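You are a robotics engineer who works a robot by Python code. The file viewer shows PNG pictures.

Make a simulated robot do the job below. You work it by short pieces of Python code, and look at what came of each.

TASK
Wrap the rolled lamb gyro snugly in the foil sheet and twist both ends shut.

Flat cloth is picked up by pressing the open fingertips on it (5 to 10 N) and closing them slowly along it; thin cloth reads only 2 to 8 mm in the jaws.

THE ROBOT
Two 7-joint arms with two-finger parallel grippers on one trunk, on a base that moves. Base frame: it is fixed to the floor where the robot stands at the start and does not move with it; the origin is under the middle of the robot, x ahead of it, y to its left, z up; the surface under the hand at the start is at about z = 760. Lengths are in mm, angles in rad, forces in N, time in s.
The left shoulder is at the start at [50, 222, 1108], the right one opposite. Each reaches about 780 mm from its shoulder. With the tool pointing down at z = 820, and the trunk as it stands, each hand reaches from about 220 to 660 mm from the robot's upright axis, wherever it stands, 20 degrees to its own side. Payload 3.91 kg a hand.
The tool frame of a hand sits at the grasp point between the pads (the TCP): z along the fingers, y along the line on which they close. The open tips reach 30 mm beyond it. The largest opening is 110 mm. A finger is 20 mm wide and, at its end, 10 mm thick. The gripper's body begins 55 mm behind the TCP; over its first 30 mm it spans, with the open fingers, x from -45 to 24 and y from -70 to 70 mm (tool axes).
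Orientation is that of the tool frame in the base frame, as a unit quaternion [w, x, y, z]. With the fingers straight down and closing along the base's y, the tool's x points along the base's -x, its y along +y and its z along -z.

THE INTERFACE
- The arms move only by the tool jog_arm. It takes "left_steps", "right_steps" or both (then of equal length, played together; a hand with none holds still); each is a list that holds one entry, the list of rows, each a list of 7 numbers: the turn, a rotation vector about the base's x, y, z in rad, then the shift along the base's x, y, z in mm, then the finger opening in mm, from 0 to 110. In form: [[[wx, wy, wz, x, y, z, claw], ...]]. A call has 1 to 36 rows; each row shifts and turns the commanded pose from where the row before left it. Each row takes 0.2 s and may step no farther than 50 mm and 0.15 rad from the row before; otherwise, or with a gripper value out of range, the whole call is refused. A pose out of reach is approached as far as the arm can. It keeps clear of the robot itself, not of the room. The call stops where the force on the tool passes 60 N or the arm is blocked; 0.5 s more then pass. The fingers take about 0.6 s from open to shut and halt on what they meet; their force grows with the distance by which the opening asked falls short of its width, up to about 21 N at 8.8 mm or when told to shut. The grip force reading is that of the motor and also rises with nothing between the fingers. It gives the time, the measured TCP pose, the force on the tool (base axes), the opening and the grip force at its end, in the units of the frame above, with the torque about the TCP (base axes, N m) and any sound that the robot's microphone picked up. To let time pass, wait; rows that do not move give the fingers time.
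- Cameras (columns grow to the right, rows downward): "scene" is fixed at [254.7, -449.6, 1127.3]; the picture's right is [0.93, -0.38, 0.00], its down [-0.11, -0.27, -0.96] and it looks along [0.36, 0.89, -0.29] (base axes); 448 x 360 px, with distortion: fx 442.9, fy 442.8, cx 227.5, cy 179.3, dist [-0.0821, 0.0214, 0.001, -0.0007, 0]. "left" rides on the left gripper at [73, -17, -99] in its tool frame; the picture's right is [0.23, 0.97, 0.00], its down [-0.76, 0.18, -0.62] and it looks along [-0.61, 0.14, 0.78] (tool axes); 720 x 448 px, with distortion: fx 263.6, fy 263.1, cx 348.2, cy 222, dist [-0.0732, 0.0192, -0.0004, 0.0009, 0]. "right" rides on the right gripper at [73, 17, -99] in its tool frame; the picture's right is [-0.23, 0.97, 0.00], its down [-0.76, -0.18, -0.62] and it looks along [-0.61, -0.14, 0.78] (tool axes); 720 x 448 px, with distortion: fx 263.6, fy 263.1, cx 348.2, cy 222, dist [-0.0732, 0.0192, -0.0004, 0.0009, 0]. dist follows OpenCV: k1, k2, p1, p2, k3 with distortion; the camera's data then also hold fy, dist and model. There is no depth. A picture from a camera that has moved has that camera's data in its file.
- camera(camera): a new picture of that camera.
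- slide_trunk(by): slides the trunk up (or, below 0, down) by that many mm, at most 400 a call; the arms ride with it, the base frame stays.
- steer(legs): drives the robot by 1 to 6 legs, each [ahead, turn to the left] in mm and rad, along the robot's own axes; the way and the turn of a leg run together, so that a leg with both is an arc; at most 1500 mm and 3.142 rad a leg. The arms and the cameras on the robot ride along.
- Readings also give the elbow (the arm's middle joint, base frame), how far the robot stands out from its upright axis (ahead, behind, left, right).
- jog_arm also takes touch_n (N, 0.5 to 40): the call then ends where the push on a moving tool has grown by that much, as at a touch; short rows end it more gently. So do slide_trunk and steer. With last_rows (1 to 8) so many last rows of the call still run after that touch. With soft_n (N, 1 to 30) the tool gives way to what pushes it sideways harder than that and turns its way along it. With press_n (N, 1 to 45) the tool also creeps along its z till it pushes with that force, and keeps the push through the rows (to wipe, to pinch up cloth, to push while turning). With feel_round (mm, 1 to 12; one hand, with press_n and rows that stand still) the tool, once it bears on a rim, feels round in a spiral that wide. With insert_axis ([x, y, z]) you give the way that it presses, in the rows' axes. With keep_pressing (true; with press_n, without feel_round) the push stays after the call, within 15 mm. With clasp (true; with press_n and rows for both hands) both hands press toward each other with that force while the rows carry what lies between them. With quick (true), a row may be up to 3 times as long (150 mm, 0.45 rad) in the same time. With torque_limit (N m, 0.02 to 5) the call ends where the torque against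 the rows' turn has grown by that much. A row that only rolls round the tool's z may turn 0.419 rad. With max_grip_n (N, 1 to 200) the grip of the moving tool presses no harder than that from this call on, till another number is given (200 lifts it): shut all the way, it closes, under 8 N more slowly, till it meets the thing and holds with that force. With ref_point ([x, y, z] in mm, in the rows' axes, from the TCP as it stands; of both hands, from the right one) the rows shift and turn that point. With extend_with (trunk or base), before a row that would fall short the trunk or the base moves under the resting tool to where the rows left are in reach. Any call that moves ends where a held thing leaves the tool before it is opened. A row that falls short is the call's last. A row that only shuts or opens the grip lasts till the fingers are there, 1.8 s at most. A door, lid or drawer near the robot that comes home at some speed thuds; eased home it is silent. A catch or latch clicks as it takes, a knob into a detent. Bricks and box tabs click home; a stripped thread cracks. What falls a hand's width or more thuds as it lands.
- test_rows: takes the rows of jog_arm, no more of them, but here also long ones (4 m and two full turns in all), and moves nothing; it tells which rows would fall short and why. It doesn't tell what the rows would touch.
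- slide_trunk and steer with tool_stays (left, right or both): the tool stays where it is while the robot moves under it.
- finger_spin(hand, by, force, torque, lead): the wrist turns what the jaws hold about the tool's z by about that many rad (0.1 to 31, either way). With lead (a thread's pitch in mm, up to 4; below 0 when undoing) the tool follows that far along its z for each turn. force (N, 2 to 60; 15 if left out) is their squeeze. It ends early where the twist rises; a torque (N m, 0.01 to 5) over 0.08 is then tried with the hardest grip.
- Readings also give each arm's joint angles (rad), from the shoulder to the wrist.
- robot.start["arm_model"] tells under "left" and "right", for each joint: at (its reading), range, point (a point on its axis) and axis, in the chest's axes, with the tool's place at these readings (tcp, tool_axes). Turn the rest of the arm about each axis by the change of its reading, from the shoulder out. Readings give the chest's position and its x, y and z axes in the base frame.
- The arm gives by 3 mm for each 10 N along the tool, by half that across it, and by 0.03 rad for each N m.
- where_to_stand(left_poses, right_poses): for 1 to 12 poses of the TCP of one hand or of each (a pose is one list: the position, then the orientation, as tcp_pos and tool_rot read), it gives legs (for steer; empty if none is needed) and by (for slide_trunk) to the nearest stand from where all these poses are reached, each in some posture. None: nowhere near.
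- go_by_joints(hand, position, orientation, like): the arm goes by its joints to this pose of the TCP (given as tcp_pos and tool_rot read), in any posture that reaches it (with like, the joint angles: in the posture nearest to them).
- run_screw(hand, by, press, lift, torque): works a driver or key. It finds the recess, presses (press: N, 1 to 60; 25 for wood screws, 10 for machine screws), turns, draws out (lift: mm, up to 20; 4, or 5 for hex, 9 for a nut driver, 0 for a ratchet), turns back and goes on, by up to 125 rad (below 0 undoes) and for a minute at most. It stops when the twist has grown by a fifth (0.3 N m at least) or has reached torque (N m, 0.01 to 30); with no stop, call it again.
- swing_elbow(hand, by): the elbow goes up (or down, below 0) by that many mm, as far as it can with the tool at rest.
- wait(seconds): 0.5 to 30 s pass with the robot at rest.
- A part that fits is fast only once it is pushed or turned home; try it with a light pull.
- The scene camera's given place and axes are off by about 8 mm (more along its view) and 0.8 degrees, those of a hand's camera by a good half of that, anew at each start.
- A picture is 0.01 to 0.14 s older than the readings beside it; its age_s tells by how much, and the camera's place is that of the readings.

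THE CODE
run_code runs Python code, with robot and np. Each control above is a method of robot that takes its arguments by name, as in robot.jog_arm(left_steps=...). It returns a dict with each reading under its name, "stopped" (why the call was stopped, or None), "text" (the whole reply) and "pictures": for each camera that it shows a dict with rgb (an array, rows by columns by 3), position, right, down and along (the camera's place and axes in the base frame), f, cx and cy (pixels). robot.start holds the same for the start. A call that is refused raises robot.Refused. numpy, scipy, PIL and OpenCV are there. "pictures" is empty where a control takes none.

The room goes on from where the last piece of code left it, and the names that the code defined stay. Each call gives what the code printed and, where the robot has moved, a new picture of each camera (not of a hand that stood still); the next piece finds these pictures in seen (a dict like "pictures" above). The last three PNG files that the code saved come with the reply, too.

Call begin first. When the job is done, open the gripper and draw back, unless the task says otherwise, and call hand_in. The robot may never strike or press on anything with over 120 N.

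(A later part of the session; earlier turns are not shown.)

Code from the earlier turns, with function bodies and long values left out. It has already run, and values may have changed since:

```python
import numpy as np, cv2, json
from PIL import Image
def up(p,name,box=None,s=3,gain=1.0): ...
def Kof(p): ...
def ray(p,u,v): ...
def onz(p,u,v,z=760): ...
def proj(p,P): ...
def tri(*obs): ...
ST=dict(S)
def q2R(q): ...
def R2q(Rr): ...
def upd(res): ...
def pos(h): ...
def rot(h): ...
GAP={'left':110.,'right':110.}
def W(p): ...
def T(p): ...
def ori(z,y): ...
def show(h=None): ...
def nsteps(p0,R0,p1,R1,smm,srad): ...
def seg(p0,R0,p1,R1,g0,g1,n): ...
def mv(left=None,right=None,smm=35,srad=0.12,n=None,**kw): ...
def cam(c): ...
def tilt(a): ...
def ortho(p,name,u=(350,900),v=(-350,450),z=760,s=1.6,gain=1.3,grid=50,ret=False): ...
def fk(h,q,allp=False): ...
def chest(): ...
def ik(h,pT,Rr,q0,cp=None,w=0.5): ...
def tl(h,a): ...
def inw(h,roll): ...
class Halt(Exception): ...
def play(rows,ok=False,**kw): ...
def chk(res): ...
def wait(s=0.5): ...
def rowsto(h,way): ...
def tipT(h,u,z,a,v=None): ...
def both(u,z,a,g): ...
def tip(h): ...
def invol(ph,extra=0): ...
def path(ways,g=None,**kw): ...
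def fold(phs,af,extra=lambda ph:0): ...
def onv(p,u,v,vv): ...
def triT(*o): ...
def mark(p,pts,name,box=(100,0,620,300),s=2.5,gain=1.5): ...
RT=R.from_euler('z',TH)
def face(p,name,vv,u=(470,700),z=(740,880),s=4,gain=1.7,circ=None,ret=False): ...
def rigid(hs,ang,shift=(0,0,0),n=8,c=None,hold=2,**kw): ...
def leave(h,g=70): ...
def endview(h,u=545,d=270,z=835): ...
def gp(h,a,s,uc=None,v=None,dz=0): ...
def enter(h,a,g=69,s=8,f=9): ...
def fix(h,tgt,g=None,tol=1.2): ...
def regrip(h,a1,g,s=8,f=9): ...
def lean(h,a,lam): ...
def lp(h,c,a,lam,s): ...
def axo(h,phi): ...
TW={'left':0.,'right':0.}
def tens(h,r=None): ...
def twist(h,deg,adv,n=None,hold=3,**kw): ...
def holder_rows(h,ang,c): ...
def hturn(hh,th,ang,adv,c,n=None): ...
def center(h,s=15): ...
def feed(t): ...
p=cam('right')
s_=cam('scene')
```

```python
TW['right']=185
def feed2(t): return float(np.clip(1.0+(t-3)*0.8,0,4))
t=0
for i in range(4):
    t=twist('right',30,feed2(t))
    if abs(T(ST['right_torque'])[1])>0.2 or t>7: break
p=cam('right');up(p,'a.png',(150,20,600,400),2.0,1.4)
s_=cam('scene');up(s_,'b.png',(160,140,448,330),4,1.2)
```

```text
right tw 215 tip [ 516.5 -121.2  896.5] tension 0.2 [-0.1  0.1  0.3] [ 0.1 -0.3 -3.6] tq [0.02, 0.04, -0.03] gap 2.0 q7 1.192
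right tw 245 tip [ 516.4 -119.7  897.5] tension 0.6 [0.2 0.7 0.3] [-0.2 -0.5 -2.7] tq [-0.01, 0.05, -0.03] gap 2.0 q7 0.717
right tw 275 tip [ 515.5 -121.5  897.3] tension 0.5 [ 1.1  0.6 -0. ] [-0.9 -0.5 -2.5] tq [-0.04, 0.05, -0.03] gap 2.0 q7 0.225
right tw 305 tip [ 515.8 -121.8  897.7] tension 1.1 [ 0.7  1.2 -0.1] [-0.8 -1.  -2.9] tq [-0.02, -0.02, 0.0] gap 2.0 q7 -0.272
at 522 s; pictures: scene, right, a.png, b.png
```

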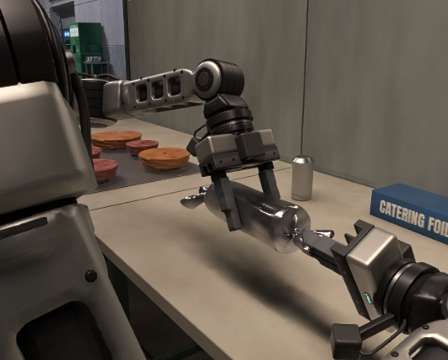

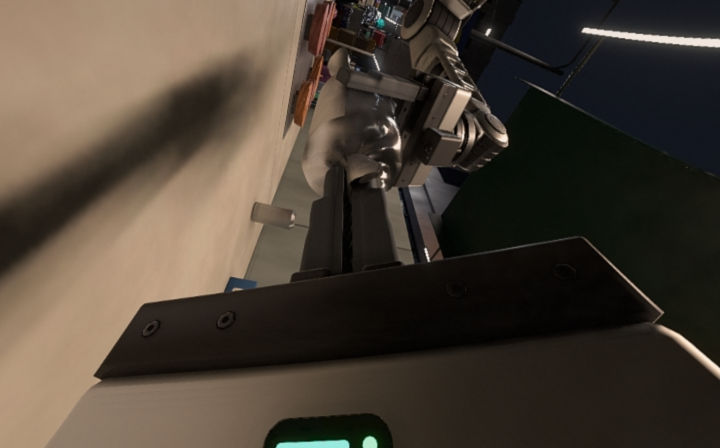

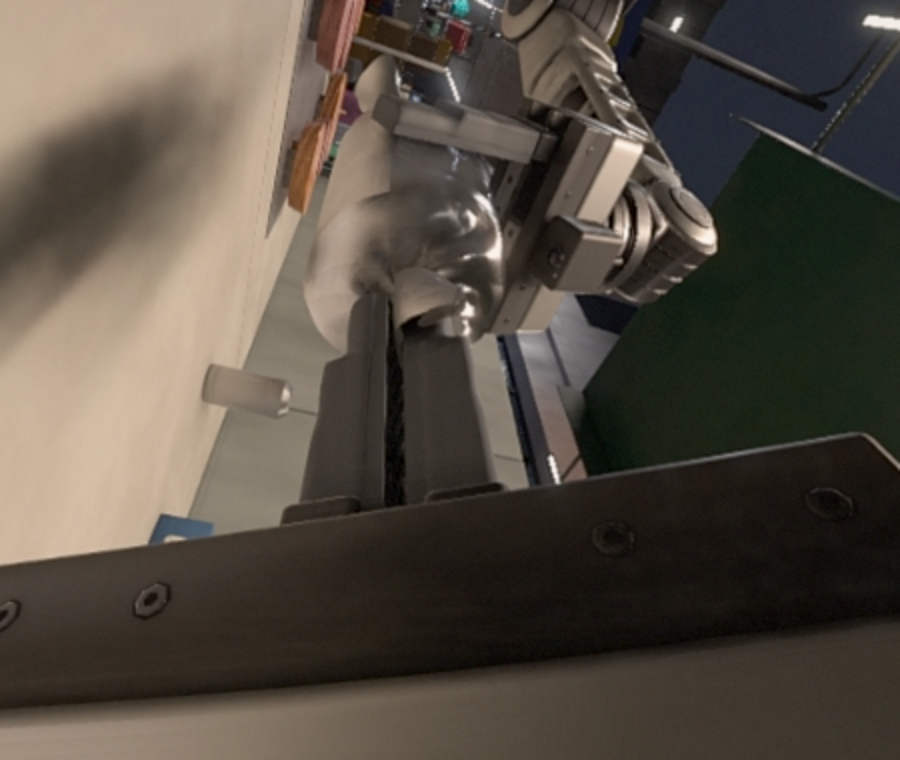

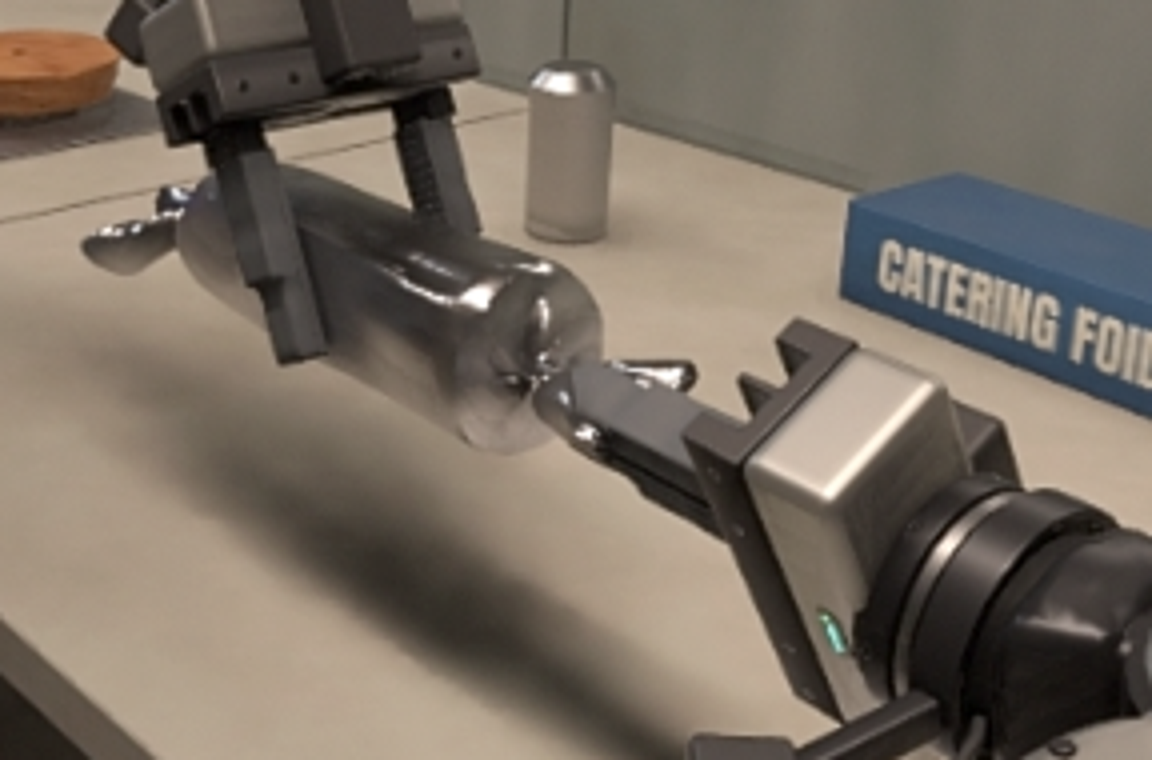

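```python
for i in range(5):
    if ST['right_joint angles'][6]<-2.45: break
    t=twist('right',30,float(np.clip((t-2.2)*0.7,-0.8,4)))
    if abs(T(ST['right_torque'])[1])>0.2 or t>7: break
p=cam('right');up(p,'a.png',(150,20,600,400),2.0,1.4)
s_=cam('scene');up(s_,'b.png',(160,140,448,330),4,1.2)
show()
```

```text
right tw 335 tip [ 517.4 -121.4  898.1] tension 1.4 [0.9 1.3 0.1] [-0.6 -1.6 -2.4] tq [-0.0, 0.03, -0.03] gap 2.0 q7 -0.775
right tw 365 tip [ 515.1 -121.2  897.6] tension 1.9 [0.6 1.9 0.2] [-1.3 -1.9 -2.8] tq [0.0, 0.06, -0.04] gap 2.0 q7 -1.285
right tw 395 tip [ 515.2 -121.6  897.5] tension 2.4 [ 0.9  2.2 -0.1] [-1.6 -2.5 -2.8] tq [0.01, 0.03, -0.01] gap 2.0 q7 -1.791
right tw 425 tip [ 514.8 -122.1  896.6] tension 2.4 [1.  2.2 0. ] [-0.5 -2.6 -3. ] tq [0.01, 0.02, -0.03] gap 2.0 q7 -2.316
right tw 455 tip [ 515.7 -122.7  895.8] tension 2.8 [0.9 2.5 0.3] [-1.2 -3.1 -2.9] tq [0.02, 0.06, -0.04] gap 2.0 q7 -2.833
left T [520.9  -5.2 906.7] z [-0.0, -0.47, -0.88] y [1.0, -0.01, 0.0] gap 61.5 gf 11.8 F [-1.2 -2.9 -3.7] tq [-0.01, -0.02, -0.12] q [1.24, 0.41, -1.29, 1.78, 1.46, -1.3, -0.35]
right T [ 515.7 -152.7  895.9] z [-0.0, 1.0, -0.0] y [0.0, -0.0, -1.0] gap 2.0 gf 21.4 F [1.2 3.1 0.9] tq [0.01, 0.06, -0.04] q [0.14, 0.24, 0.28, 1.68, 1.82, -1.76, -2.83]
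at 529 s; pictures: scene, right, a.png, b.png
```

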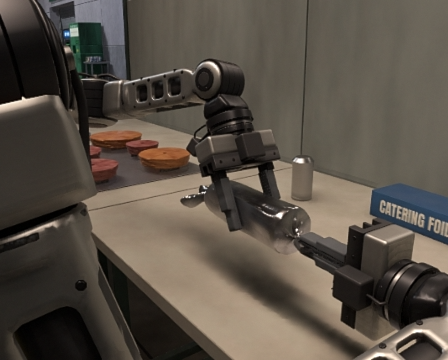

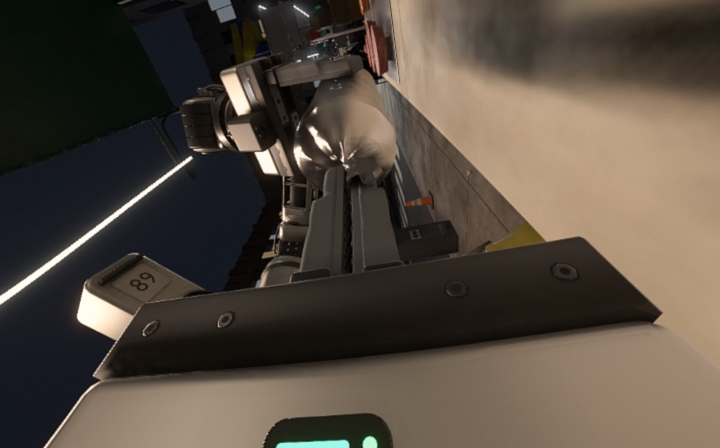

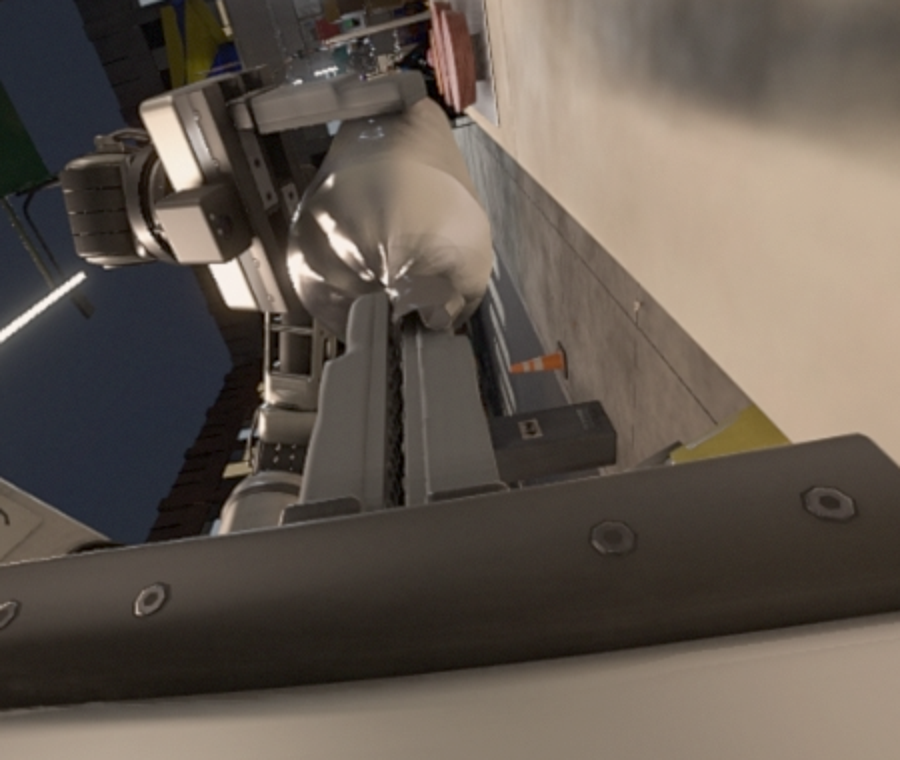

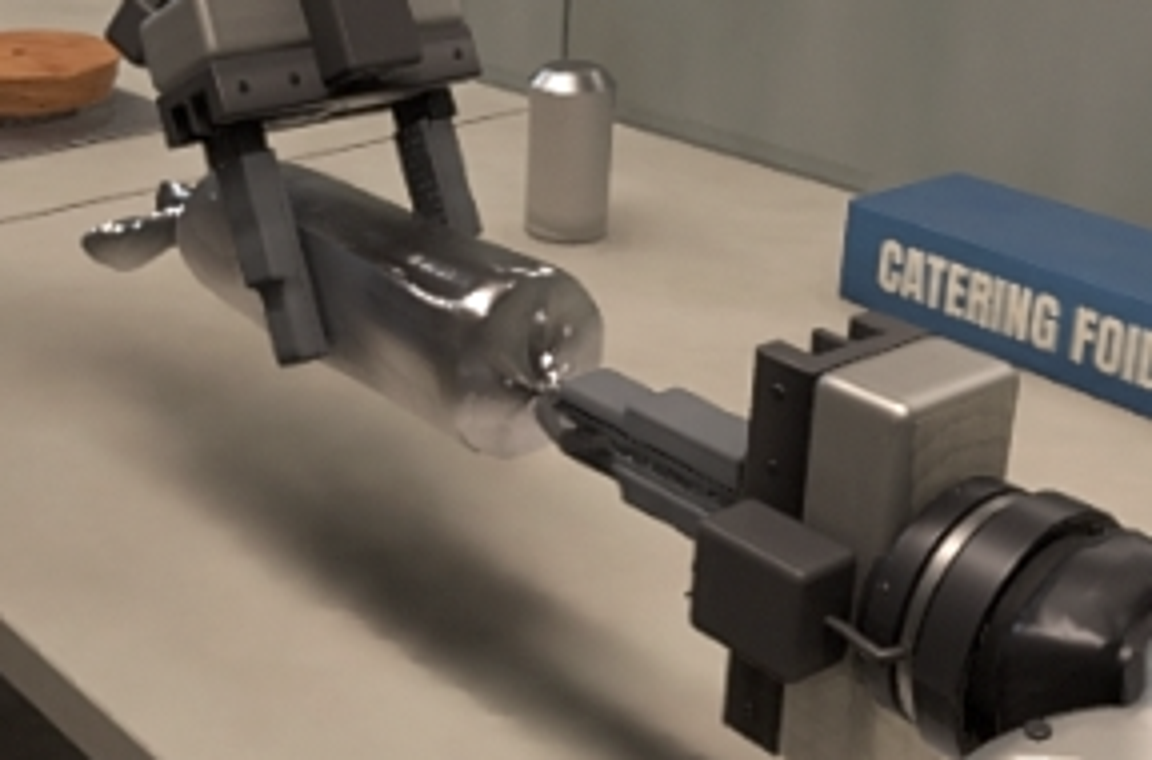

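```python
d=W([0.5,1.2,0])
play({'right':[[0,0,0,*d,0]]*2+[[0,0,0,0,0,0,0]]})
play({'right':[[0,0,0,0,0,0,g] for g in (4,7,10,12,12,12)]})
show()
s_=cam('scene');up(s_,'a.png',(160,140,448,330),4,1.2)
d=W([0,-8,0])
r=play({'right':[[0,0,0,*d,12]]*5+[[0,0,0,0,0,0,12]]*2})
show()
r=play({'right':[[0,0,0,*d,g] for g in (16,30,50,70,80)]+[[0,0,0,0,0,0,80]]*2})
show()
p=cam('right');up(p,'c.png',(200,20,500,260),3.4,1.4)
s_=cam('scene');up(s_,'b.png',(160,140,448,330),4,1.2)
```

```text
left T [521.3  -4.8 907.1] z [-0.0, -0.47, -0.88] y [1.0, -0.0, 0.0] gap 61.5 gf 12.0 F [-0.7  0.1 -2.7] tq [0.04, -0.01, 0.05] q [1.24, 0.41, -1.29, 1.78, 1.46, -1.31, -0.35]
right T [ 515.5 -148.2  896.7] z [-0.01, 1.0, -0.0] y [-0.0, -0.0, -1.0] gap 12.1 gf 0.0 F [-0.  -0.7 -0.1] tq [0.0, 0.01, -0.01] q [0.15, 0.24, 0.27, 1.67, 1.82, -1.76, -2.82]
left T [520.7  -3.5 906.7] z [-0.0, -0.47, -0.88] y [1.0, -0.01, -0.0] gap 61.5 gf 11.8 F [ 0.2 -0.4 -3.6] tq [-0.01, -0.01, -0.04] q [1.24, 0.41, -1.29, 1.78, 1.46, -1.31, -0.35]
right T [ 516.2 -190.9  896. ] z [-0.01, 1.0, -0.0] y [-0.0, -0.0, -1.0] gap 12.1 gf 0.0 F [0.4 0.1 0.5] tq [0.0, -0.02, 0.0] q [0.17, 0.3, 0.33, 1.6, 1.88, -1.83, -2.85]
left T [520.7  -3.5 906.8] z [-0.0, -0.47, -0.88] y [1.0, -0.01, -0.0] gap 61.5 gf 12.1 F [ 0.4  0.5 -3.4] tq [-0.03, 0.0, 0.0] q [1.24, 0.41, -1.29, 1.78, 1.46, -1.31, -0.35]
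right T [ 516.2 -232.3  897.9] z [-0.01, 1.0, -0.01] y [0.0, -0.01, -1.0] gap 79.9 gf 0.0 F [-0.6 -0.4  1. ] tq [0.0, -0.01, 0.0] q [0.17, 0.4, 0.36, 1.52, 1.96, -1.87, -2.88]
at 535 s; pictures: scene, right, a.png, c.png, b.png
```

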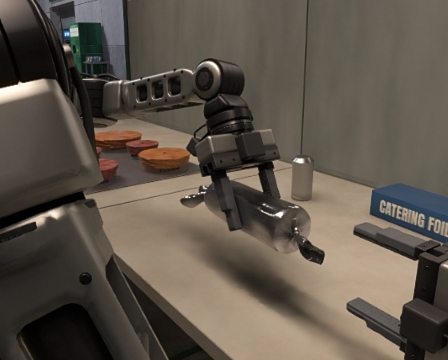

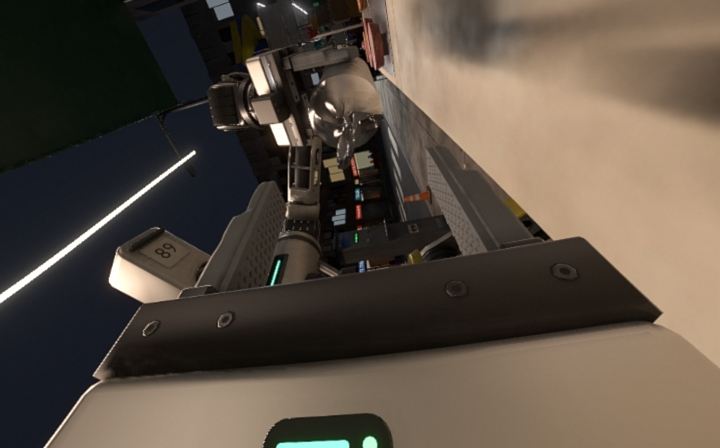

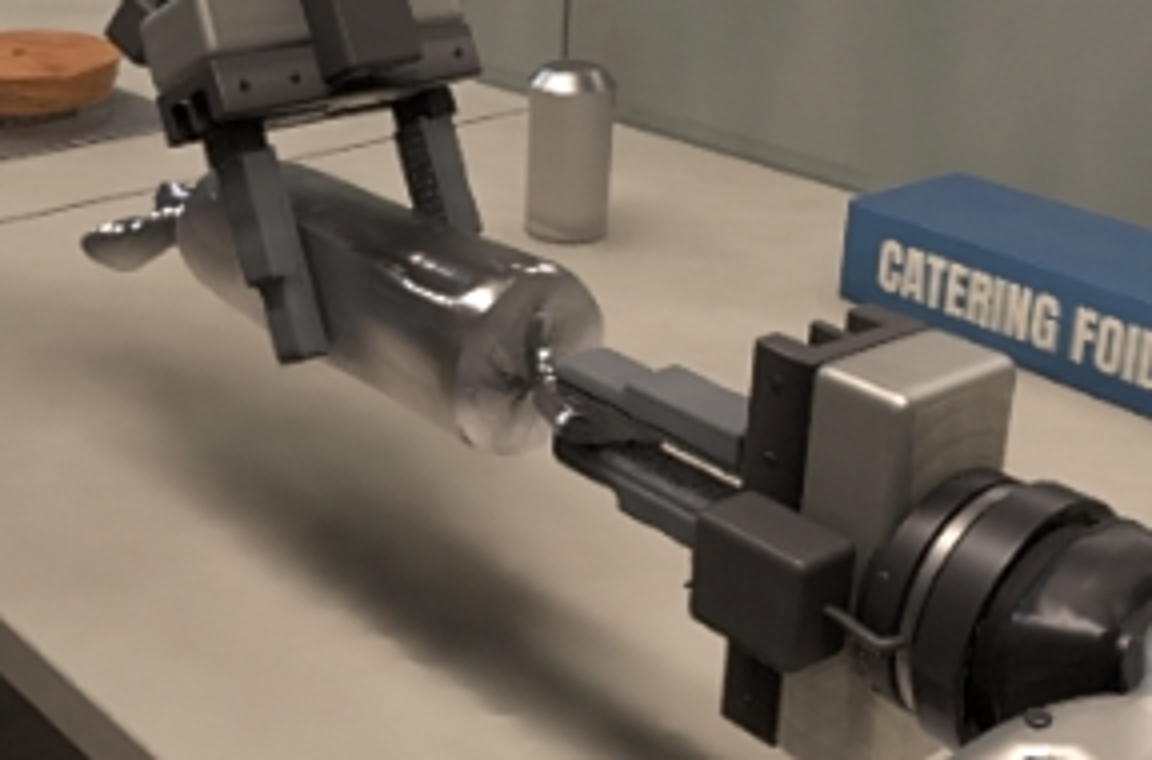

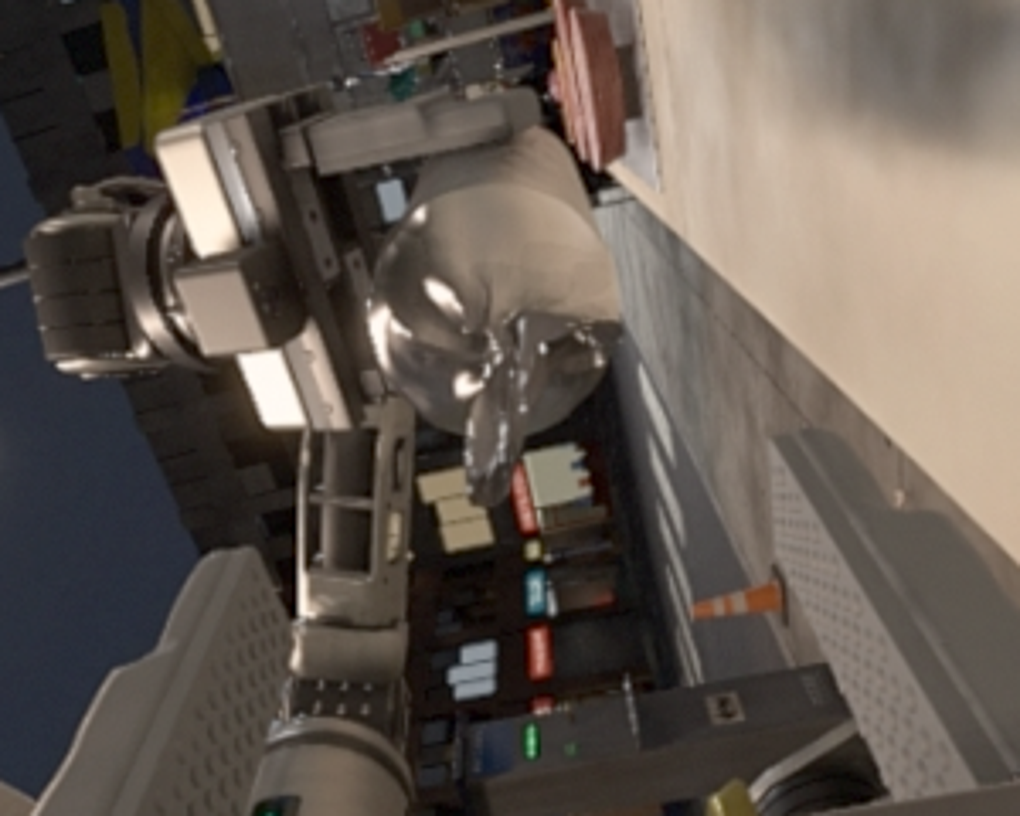

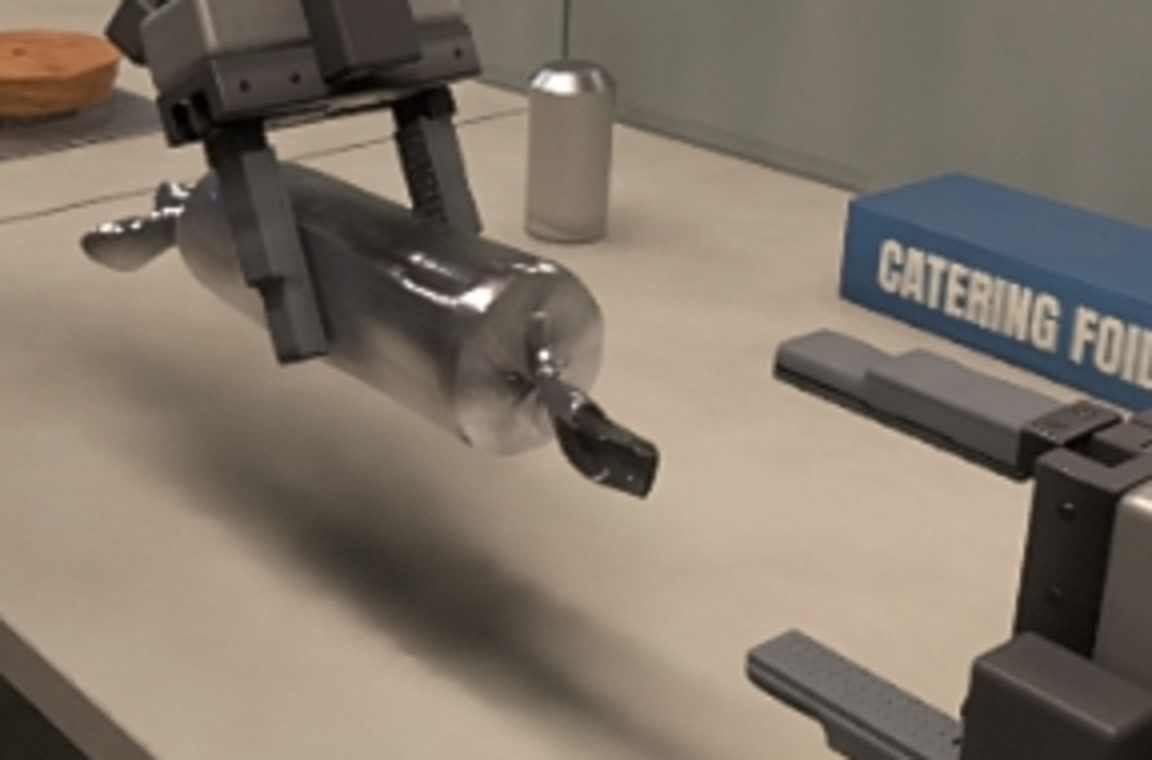

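```python
mv(right=([517,-205,898],None,90))
ims=[];PV=[]
def look():
    wait(0.5);p=cam('right');PV.append(p)
    ims.append(cv2.resize((255*(p['rgb'][40:240,260:440]/255.)**(1/1.5)).astype(np.uint8),None,fx=3,fy=3,interpolation=cv2.INTER_CUBIC))
look()
for k in range(3):
    w=W([0,np.radians(90)/5,0])
    play({'right':[[*w,0,0,0,90]]*5})
    look();show('right')
Image.fromarray(np.vstack([np.hstack(ims[:2]),np.hstack(ims[2:])])).save('a.png')
```

```text
right T [ 516.7 -204.1  897.2] z [-0.01, 1.0, 0.0] y [-1.0, -0.01, -0.0] gap 89.9 gf 0.0 F [-1.1  0.   0.3] tq [-0.01, -0.05, 0.0] q [0.1, 0.59, 0.1, 1.57, 2.16, -1.6, -1.41]
right T [ 515.9 -203.3  896.6] z [0.0, 1.0, 0.0] y [0.0, -0.0, 1.0] gap 89.9 gf 0.1 F [-0.1 -0.4 -0.5] tq [-0.02, -0.03, 0.0] q [0.1, 0.84, -0.16, 1.58, 2.42, -1.4, -0.01]
right T [ 518.2 -203.5  897.3] z [0.01, 1.0, -0.0] y [1.0, -0.01, -0.0] gap 89.9 gf 0.1 F [-0.3  0.2 -0.2] tq [-0.01, 0.02, 0.01] q [0.16, 0.97, -0.34, 1.58, 2.57, -1.31, 1.46]
at 542 s; pictures: scene, right, a.png
```

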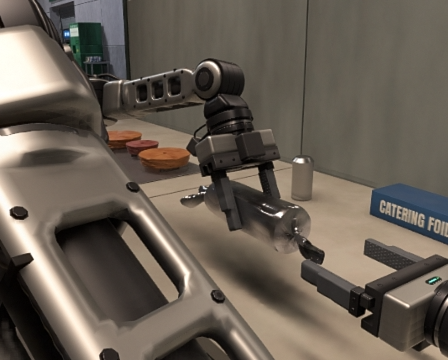

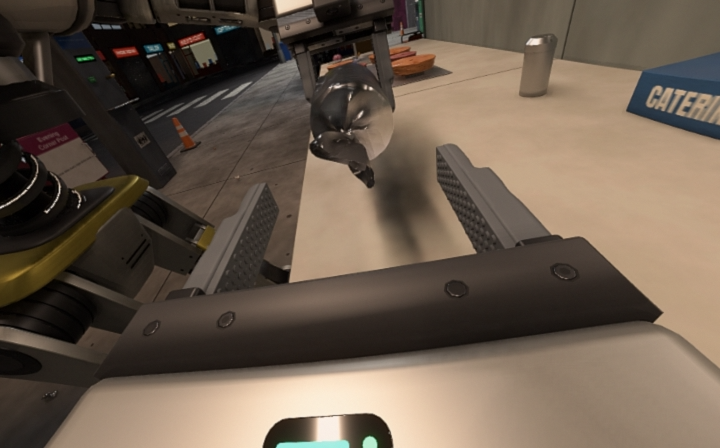

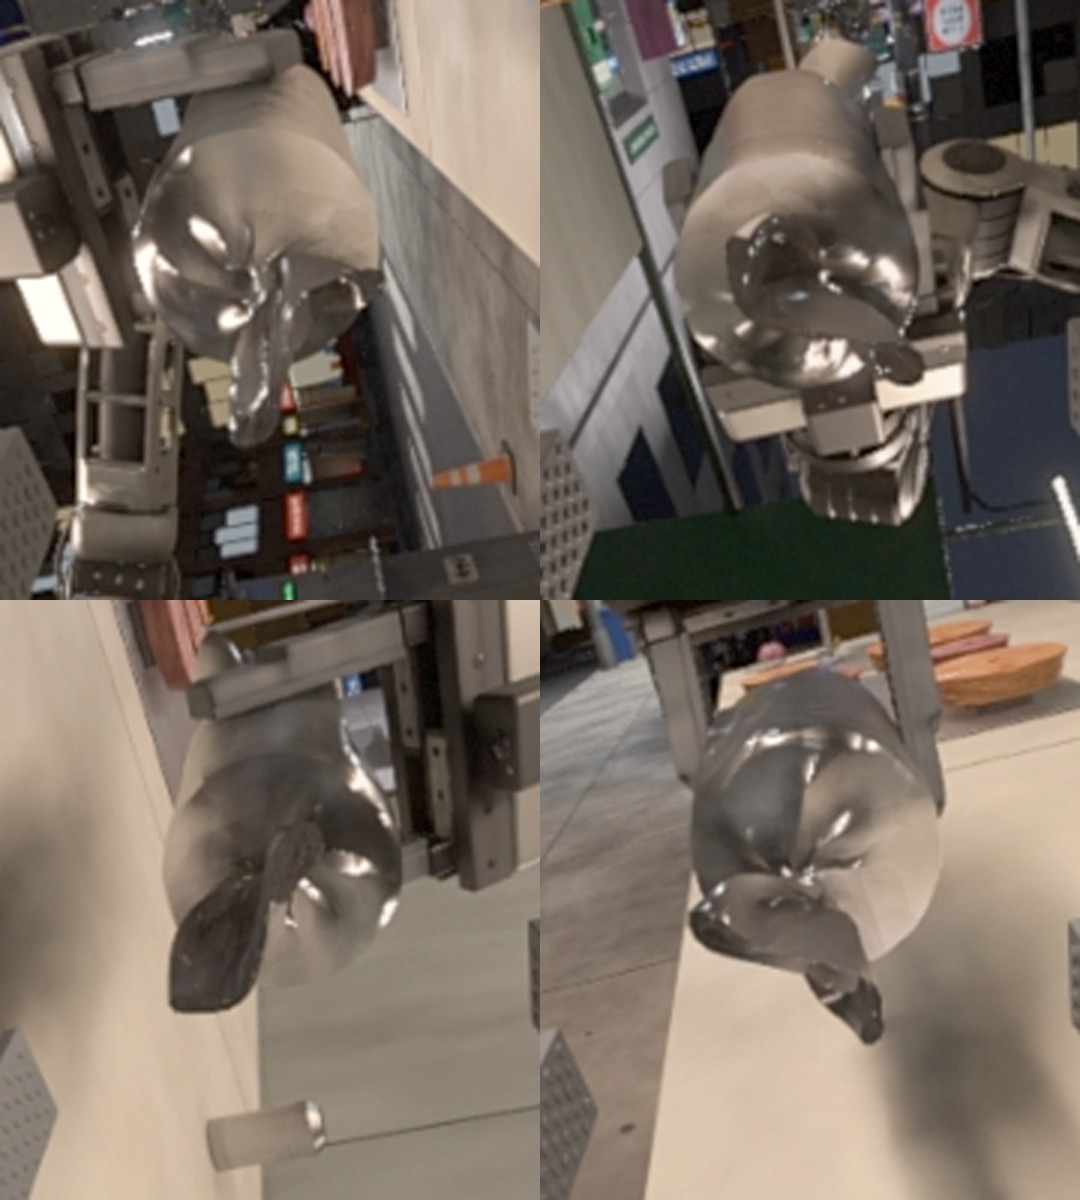

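```python
A=[face(p,None,-140,u=(470,570),z=(850,950),s=4,gain=1.5,ret=True) for p in PV]
B=[face(p,None,-103,u=(470,570),z=(850,950),s=4,gain=1.5,ret=True) for p in PV]
Image.fromarray(np.vstack([np.hstack(A),np.hstack(B)])).save('a.png')
r=robot.wait(seconds=0.5);print(r['text']);print(list(r.keys()))
```

```text
time: 542.8
left_tcp_pos: [512.0, 95.0, 906.7]
left_tool_rot: [0.186, 0.62, 0.746, -0.155]
left_force: [0.4, 0.3, -3.6]
left_mean force: [-0.15, 0.03, -2.92]
left_torque: [-0.01, -0.01, -0.02]
left_finger_gap: 61.5
left_grip_force: 12.3
left_joint angles: [1.237, 0.408, -1.288, 1.775, 1.461, -1.306, -0.346]
left_elbow: [339.3, 417.1, 1025.4]
right_tcp_pos: [547.2, -101.7, 897.3]
right_tool_rot: [-0.543, 0.453, 0.546, 0.45]
right_force: [0.6, -0.1, 0.3]
right_mean force: [-0.11, 0.25, 0.0]
right_torque: [-0.01, -0.01, -0.01]
right_finger_gap: 89.9
right_grip_force: 0.0
right_joint angles: [0.159, 0.97, -0.337, 1.585, 2.567, -1.306, 1.457]
right_elbow: [319.6, -398.7, 941.2]
trunk travel left (down, up): [-352.0, 130.0]
robot x, y, heading: [111.4, 29.5, 0.249]
stands out: [467.0, 293.0, 384.0, 531.0]
chest position: [109.1, 29.0, 1110.1]
chest axes: [[0.9688, 0.2478, -0.0002], [-0.2478, 0.9688, 0.0], [0.0002, 0.0, 1.0]]
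['stopped', 'text', 'time', 'left_tcp_pos', 'left_tool_rot', 'left_force', 'left_mean force', 'left_torque', 'left_finger_gap', 'left_grip_force', 'left_joint angles', 'left_elbow', 'right_tcp_pos', 'right_tool_rot', 'right_force', 'right_mean force', 'right_torque', 'right_finger_gap', 'right_grip_force', 'right_joint angles', 'right_elbow', 'trunk travel left (down, up)', 'robot x, y, heading', 'stands out', 'chest position', 'chest axes', 'pictures']
at 543 s; pictures: scene, a.png
```

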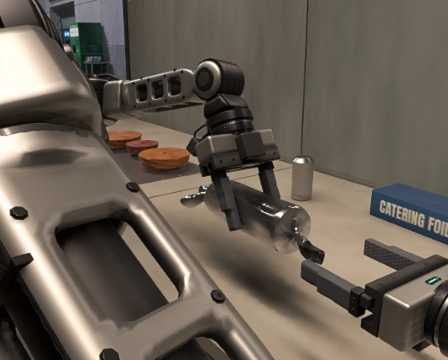

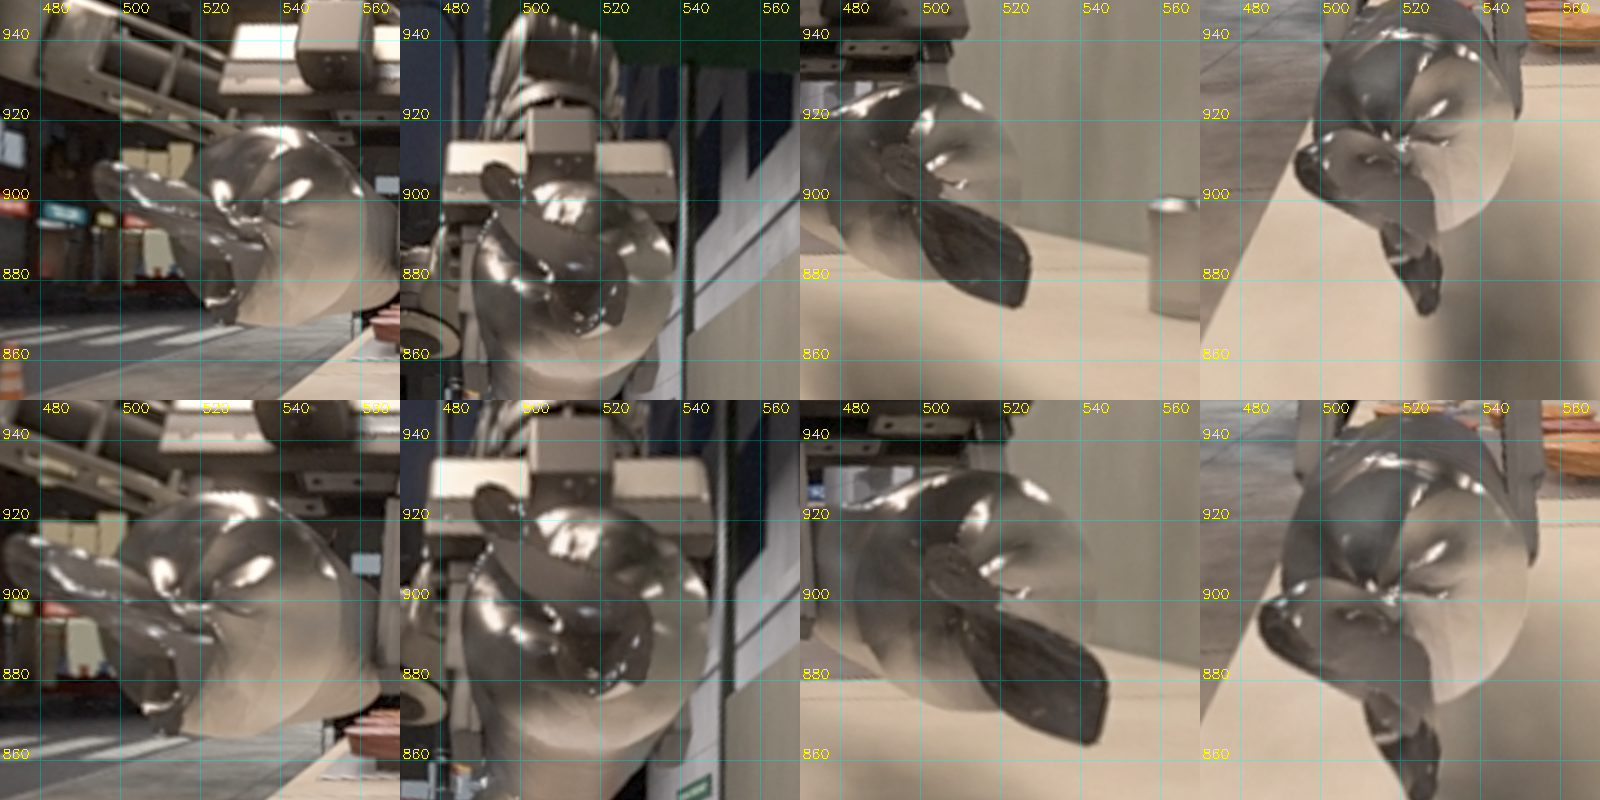

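```python
w=W([0,-np.radians(65)/4,0])
play({'right':[[*w,0,0,0,90]]*4})
mv(right=([515.5,-190,896],axo('right',115),80))
mv(right=([515.5,-151,896],axo('right',115),74),smm=15);wait(0.5)
p=cam('right');up(p,'a.png',(200,40,520,300),3,1.4)
show('right')
r=play({'right':[[0,0,0,0,0,0,g] for g in (55,45,35,28,22,16,10,5,0,0,0,0,0)]},max_grip_n=20)
show();print(tens('right',r))
s_=cam('scene');up(s_,'b.png',(160,140,448,330),4,1.2)
```

```text
right T [ 515.6 -149.7  897.9] z [-0.0, 1.0, -0.0] y [0.43, 0.0, 0.9] gap 74.0 gf 0.0 F [0.4 0.1 0.7] tq [0.01, 0.02, 0.0] q [0.12, 0.71, -0.16, 1.68, 2.27, -1.32, 0.54]
left T [520.7  -3.6 906.7] z [-0.0, -0.47, -0.88] y [1.0, -0.01, -0.0] gap 61.5 gf 12.0 F [-0.1 -0.2 -3.2] tq [0.01, 0.02, 0.01] q [1.24, 0.41, -1.29, 1.78, 1.46, -1.31, -0.35]
right T [ 515.4 -150.1  897.7] z [-0.0, 1.0, -0.0] y [0.43, 0.0, 0.9] gap 2.2 gf 20.8 F [-0.3  1.1 -0.1] tq [0.01, -0.05, 0.0] q [0.12, 0.71, -0.16, 1.68, 2.27, -1.32, 0.54]
(-0.04306025736765557, array([ 0.1, -0.1,  0.1]), array([ 0.1, -0. , -2.9]))
at 551 s; pictures: scene, right, a.png, b.png
```

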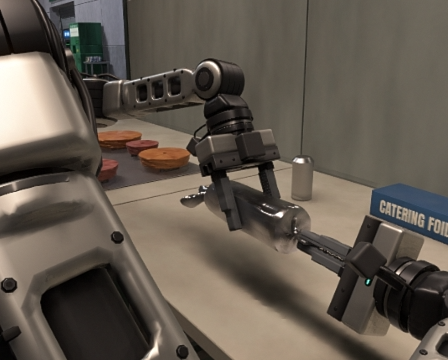

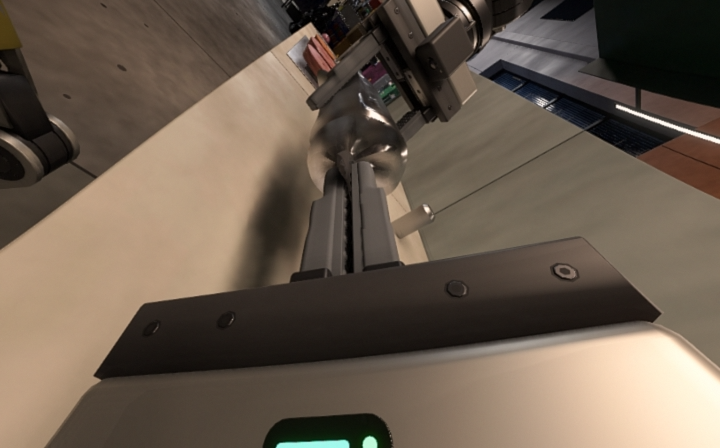

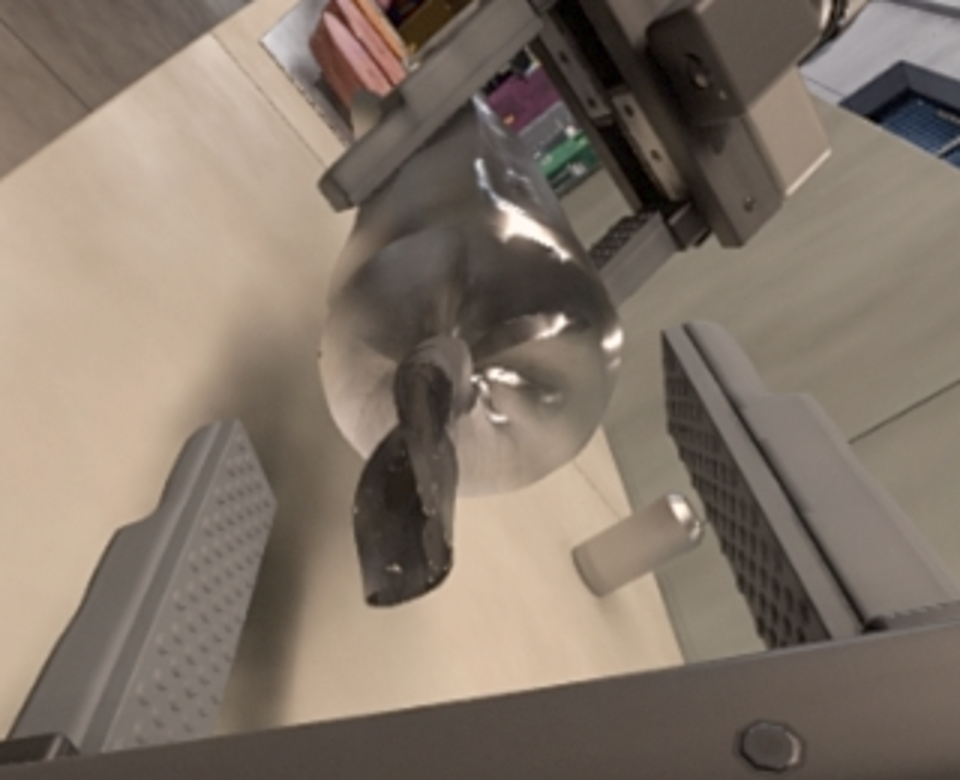

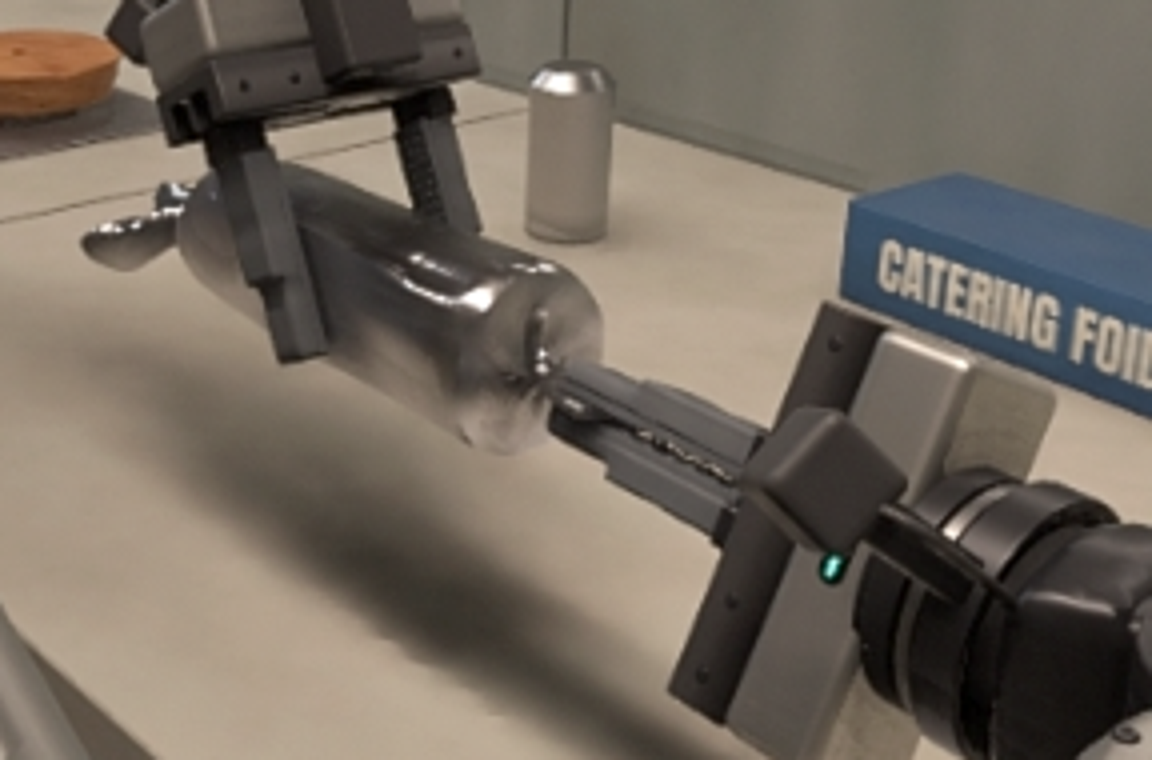

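```python
TW['right']=430
r=robot.camera(camera='right');print([k for k in r.keys()])
def nudge(h,d):
    r=play({h:[[0,0,0,*W(d),GAP[h]]]+[[0,0,0,0,0,0,GAP[h]]]*4})
    t,a,b=tens(h,r);print(tip(h),'t %.2f'%t,a,b);return t,a,b
t,a,b=nudge('right',[2,-2,0.5])
for i in range(5):
    if t>2.0: break
    t,a,b=nudge('right',[0,-1.2,0])
```

```text
['stopped', 'text', 'taken', 'pictures']
[ 518.3 -123.   900.2] t 0.20 [-0.6  0.2  0. ] [ 0.3 -0.2 -3.1]
[ 518.2 -123.6  898.4] t 0.26 [-0.9  0.1  0.1] [ 0.8 -0.4 -2.8]
[ 516.4 -125.   899.4] t 1.08 [-0.2  1.1  0.1] [ 0.3 -1.1 -3.2]
[ 517.4 -126.8  897.6] t 1.26 [-0.1  1.   0.3] [ 0.4 -1.5 -3.3]
[ 517.4 -126.   899.9] t 1.55 [-0.4  1.3  0.1] [ 0.4 -1.8 -2.9]
[ 517.6 -127.6  898.2] t 2.37 [-0.2  2.2 -0.1] [ 0.6 -2.6 -2.9]
at 557 s; pictures: scene, right
```

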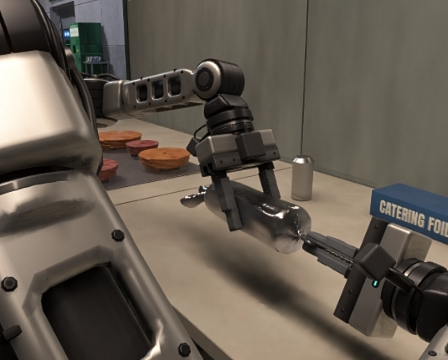

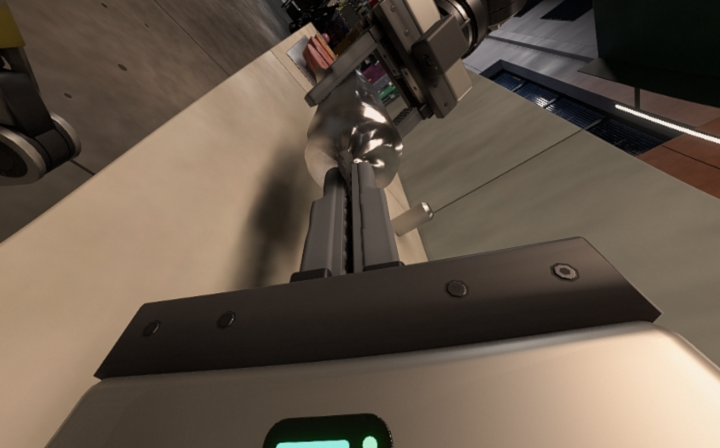

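```python
LOG=[]
def sample(h,k=3):
    o='right' if h=='left' else 'left'
    tq=[];tt=[];F=[]
    for i in range(k):
        r=upd(robot.wait(seconds=0.5));t,a,b=tens(h,r);tt.append(t);F.append((a-b)/2)
        tq.append((RT.inv().apply(r[h+'_torque'])[1],RT.inv().apply(r[o+'_torque'])[1]))
    tq=np.mean(tq,0);F=np.mean(F,0)
    LOG.append((h,TW[h],np.mean(tt),*tq));print('   mean t %.2f tq own %.3f other %.3f'%(np.mean(tt),*tq),np.round(F,2));return np.mean(tt)
sample('right')
for i in range(5):
    t=twist('right',20,0,hold=2);t=sample('right')
    if t>5.5: break
s_=cam('scene');up(s_,'b.png',(260,190,360,280),9,1.2)
```

```text
mean t 2.27 tq own 0.014 other -0.000 [-0.5  2.3  1.5]
right tw 450 tip [ 518.5 -128.   899.5] tension 3.3 [-0.3  3.3 -0. ] [ 0.3 -3.3 -2.8] tq [0.02, 0.04, 0.03] gap 2.2 q7 0.22
   mean t 2.94 tq own 0.038 other 0.000 [-0.1  2.9  1.4]
right tw 470 tip [ 518.5 -127.9  899.8] tension 3.2 [-0.1  3.2 -0.1] [ 0.  -3.2 -2.6] tq [0.02, 0.04, 0.02] gap 2.2 q7 -0.094
   mean t 3.22 tq own 0.022 other -0.017 [0.1 3.2 1.4]
right tw 490 tip [ 519.1 -127.9  900. ] tension 3.3 [-0.1  3.2  0. ] [-0.1 -3.3 -2.4] tq [-0.05, 0.09, 0.03] gap 2.2 q7 -0.414
   mean t 3.50 tq own 0.032 other -0.017 [-0.   3.5  1.3]
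right tw 510 tip [ 518.6 -128.2  899.2] tension 3.4 [-0.2  3.6 -0.1] [-0.2 -3.1 -2.4] tq [-0.04, 0.02, 0.02] gap 2.2 q7 -0.745
   mean t 3.16 tq own 0.017 other -0.016 [-0.3  3.2  1.4]
right tw 530 tip [ 518.5 -128.6  899.3] tension 3.4 [-0.1  3.5 -0.4] [-0.4 -3.3 -2.7] tq [-0.0, 0.03, 0.01] gap 2.2 q7 -1.073
   mean t 3.35 tq own 0.025 other -0.016 [0.  3.4 1.3]
at 572 s; pictures: scene, right, b.png
```

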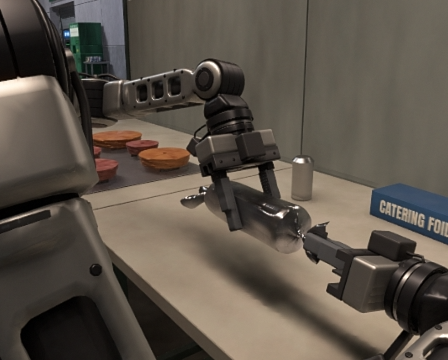

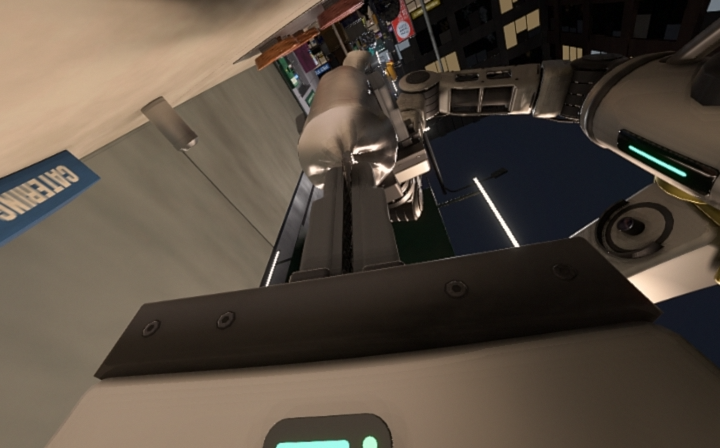

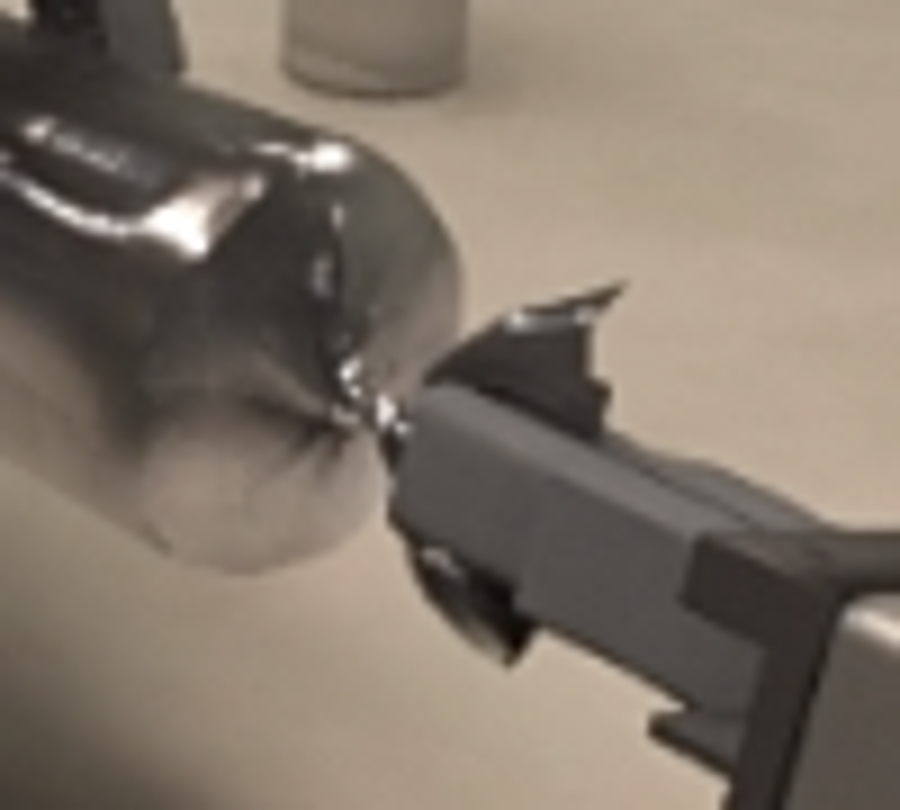

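```python
for i in range(5):
    if ST['right_joint angles'][6]<-2.55: break
    t=twist('right',20,0,hold=2);t=sample('right')
    if t>5.5: break
s_=cam('scene');up(s_,'b.png',(260,190,360,280),9,1.2)
p=cam('right');up(p,'a.png',(280,90,420,220),7,1.4)
```

```text
right tw 550 tip [ 516.8 -128.1  899.1] tension 3.8 [0.1 3.7 0.2] [-0.  -3.9 -2.8] tq [0.04, 0.03, 0.0] gap 2.2 q7 -1.401
   mean t 3.81 tq own 0.058 other -0.026 [-0.1  3.8  1.4]
right tw 570 tip [ 517.6 -129.   899.3] tension 3.6 [0.2 3.7 0.4] [-0.2 -3.5 -2.9] tq [0.0, 0.02, 0.0] gap 2.2 q7 -1.735
   mean t 3.38 tq own 0.026 other -0.040 [0.  3.4 1.4]
right tw 590 tip [ 517.1 -127.1  898.4] tension 3.6 [ 0.   3.7 -0.3] [ 0.  -3.5 -3.4] tq [0.0, 0.06, -0.03] gap 2.2 q7 -2.072
   mean t 4.01 tq own 0.032 other -0.018 [-0.1  4.   1.6]
right tw 610 tip [ 517.4 -126.8  898.8] tension 4.5 [-0.3  4.6 -0.3] [ 0.4 -4.4 -2.8] tq [-0.0, 0.05, 0.02] gap 2.2 q7 -2.407
   mean t 4.28 tq own 0.063 other -0.052 [-0.1  4.3  1.4]
right tw 630 tip [ 516.8 -127.   898.6] tension 5.1 [0.1 5.1 0.2] [ 0.2 -5.2 -2.8] tq [-0.01, 0.05, -0.03] gap 2.2 q7 -2.747
   mean t 4.71 tq own 0.067 other -0.047 [0.1 4.7 1.4]
at 585 s; pictures: scene, right, b.png, a.png
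```

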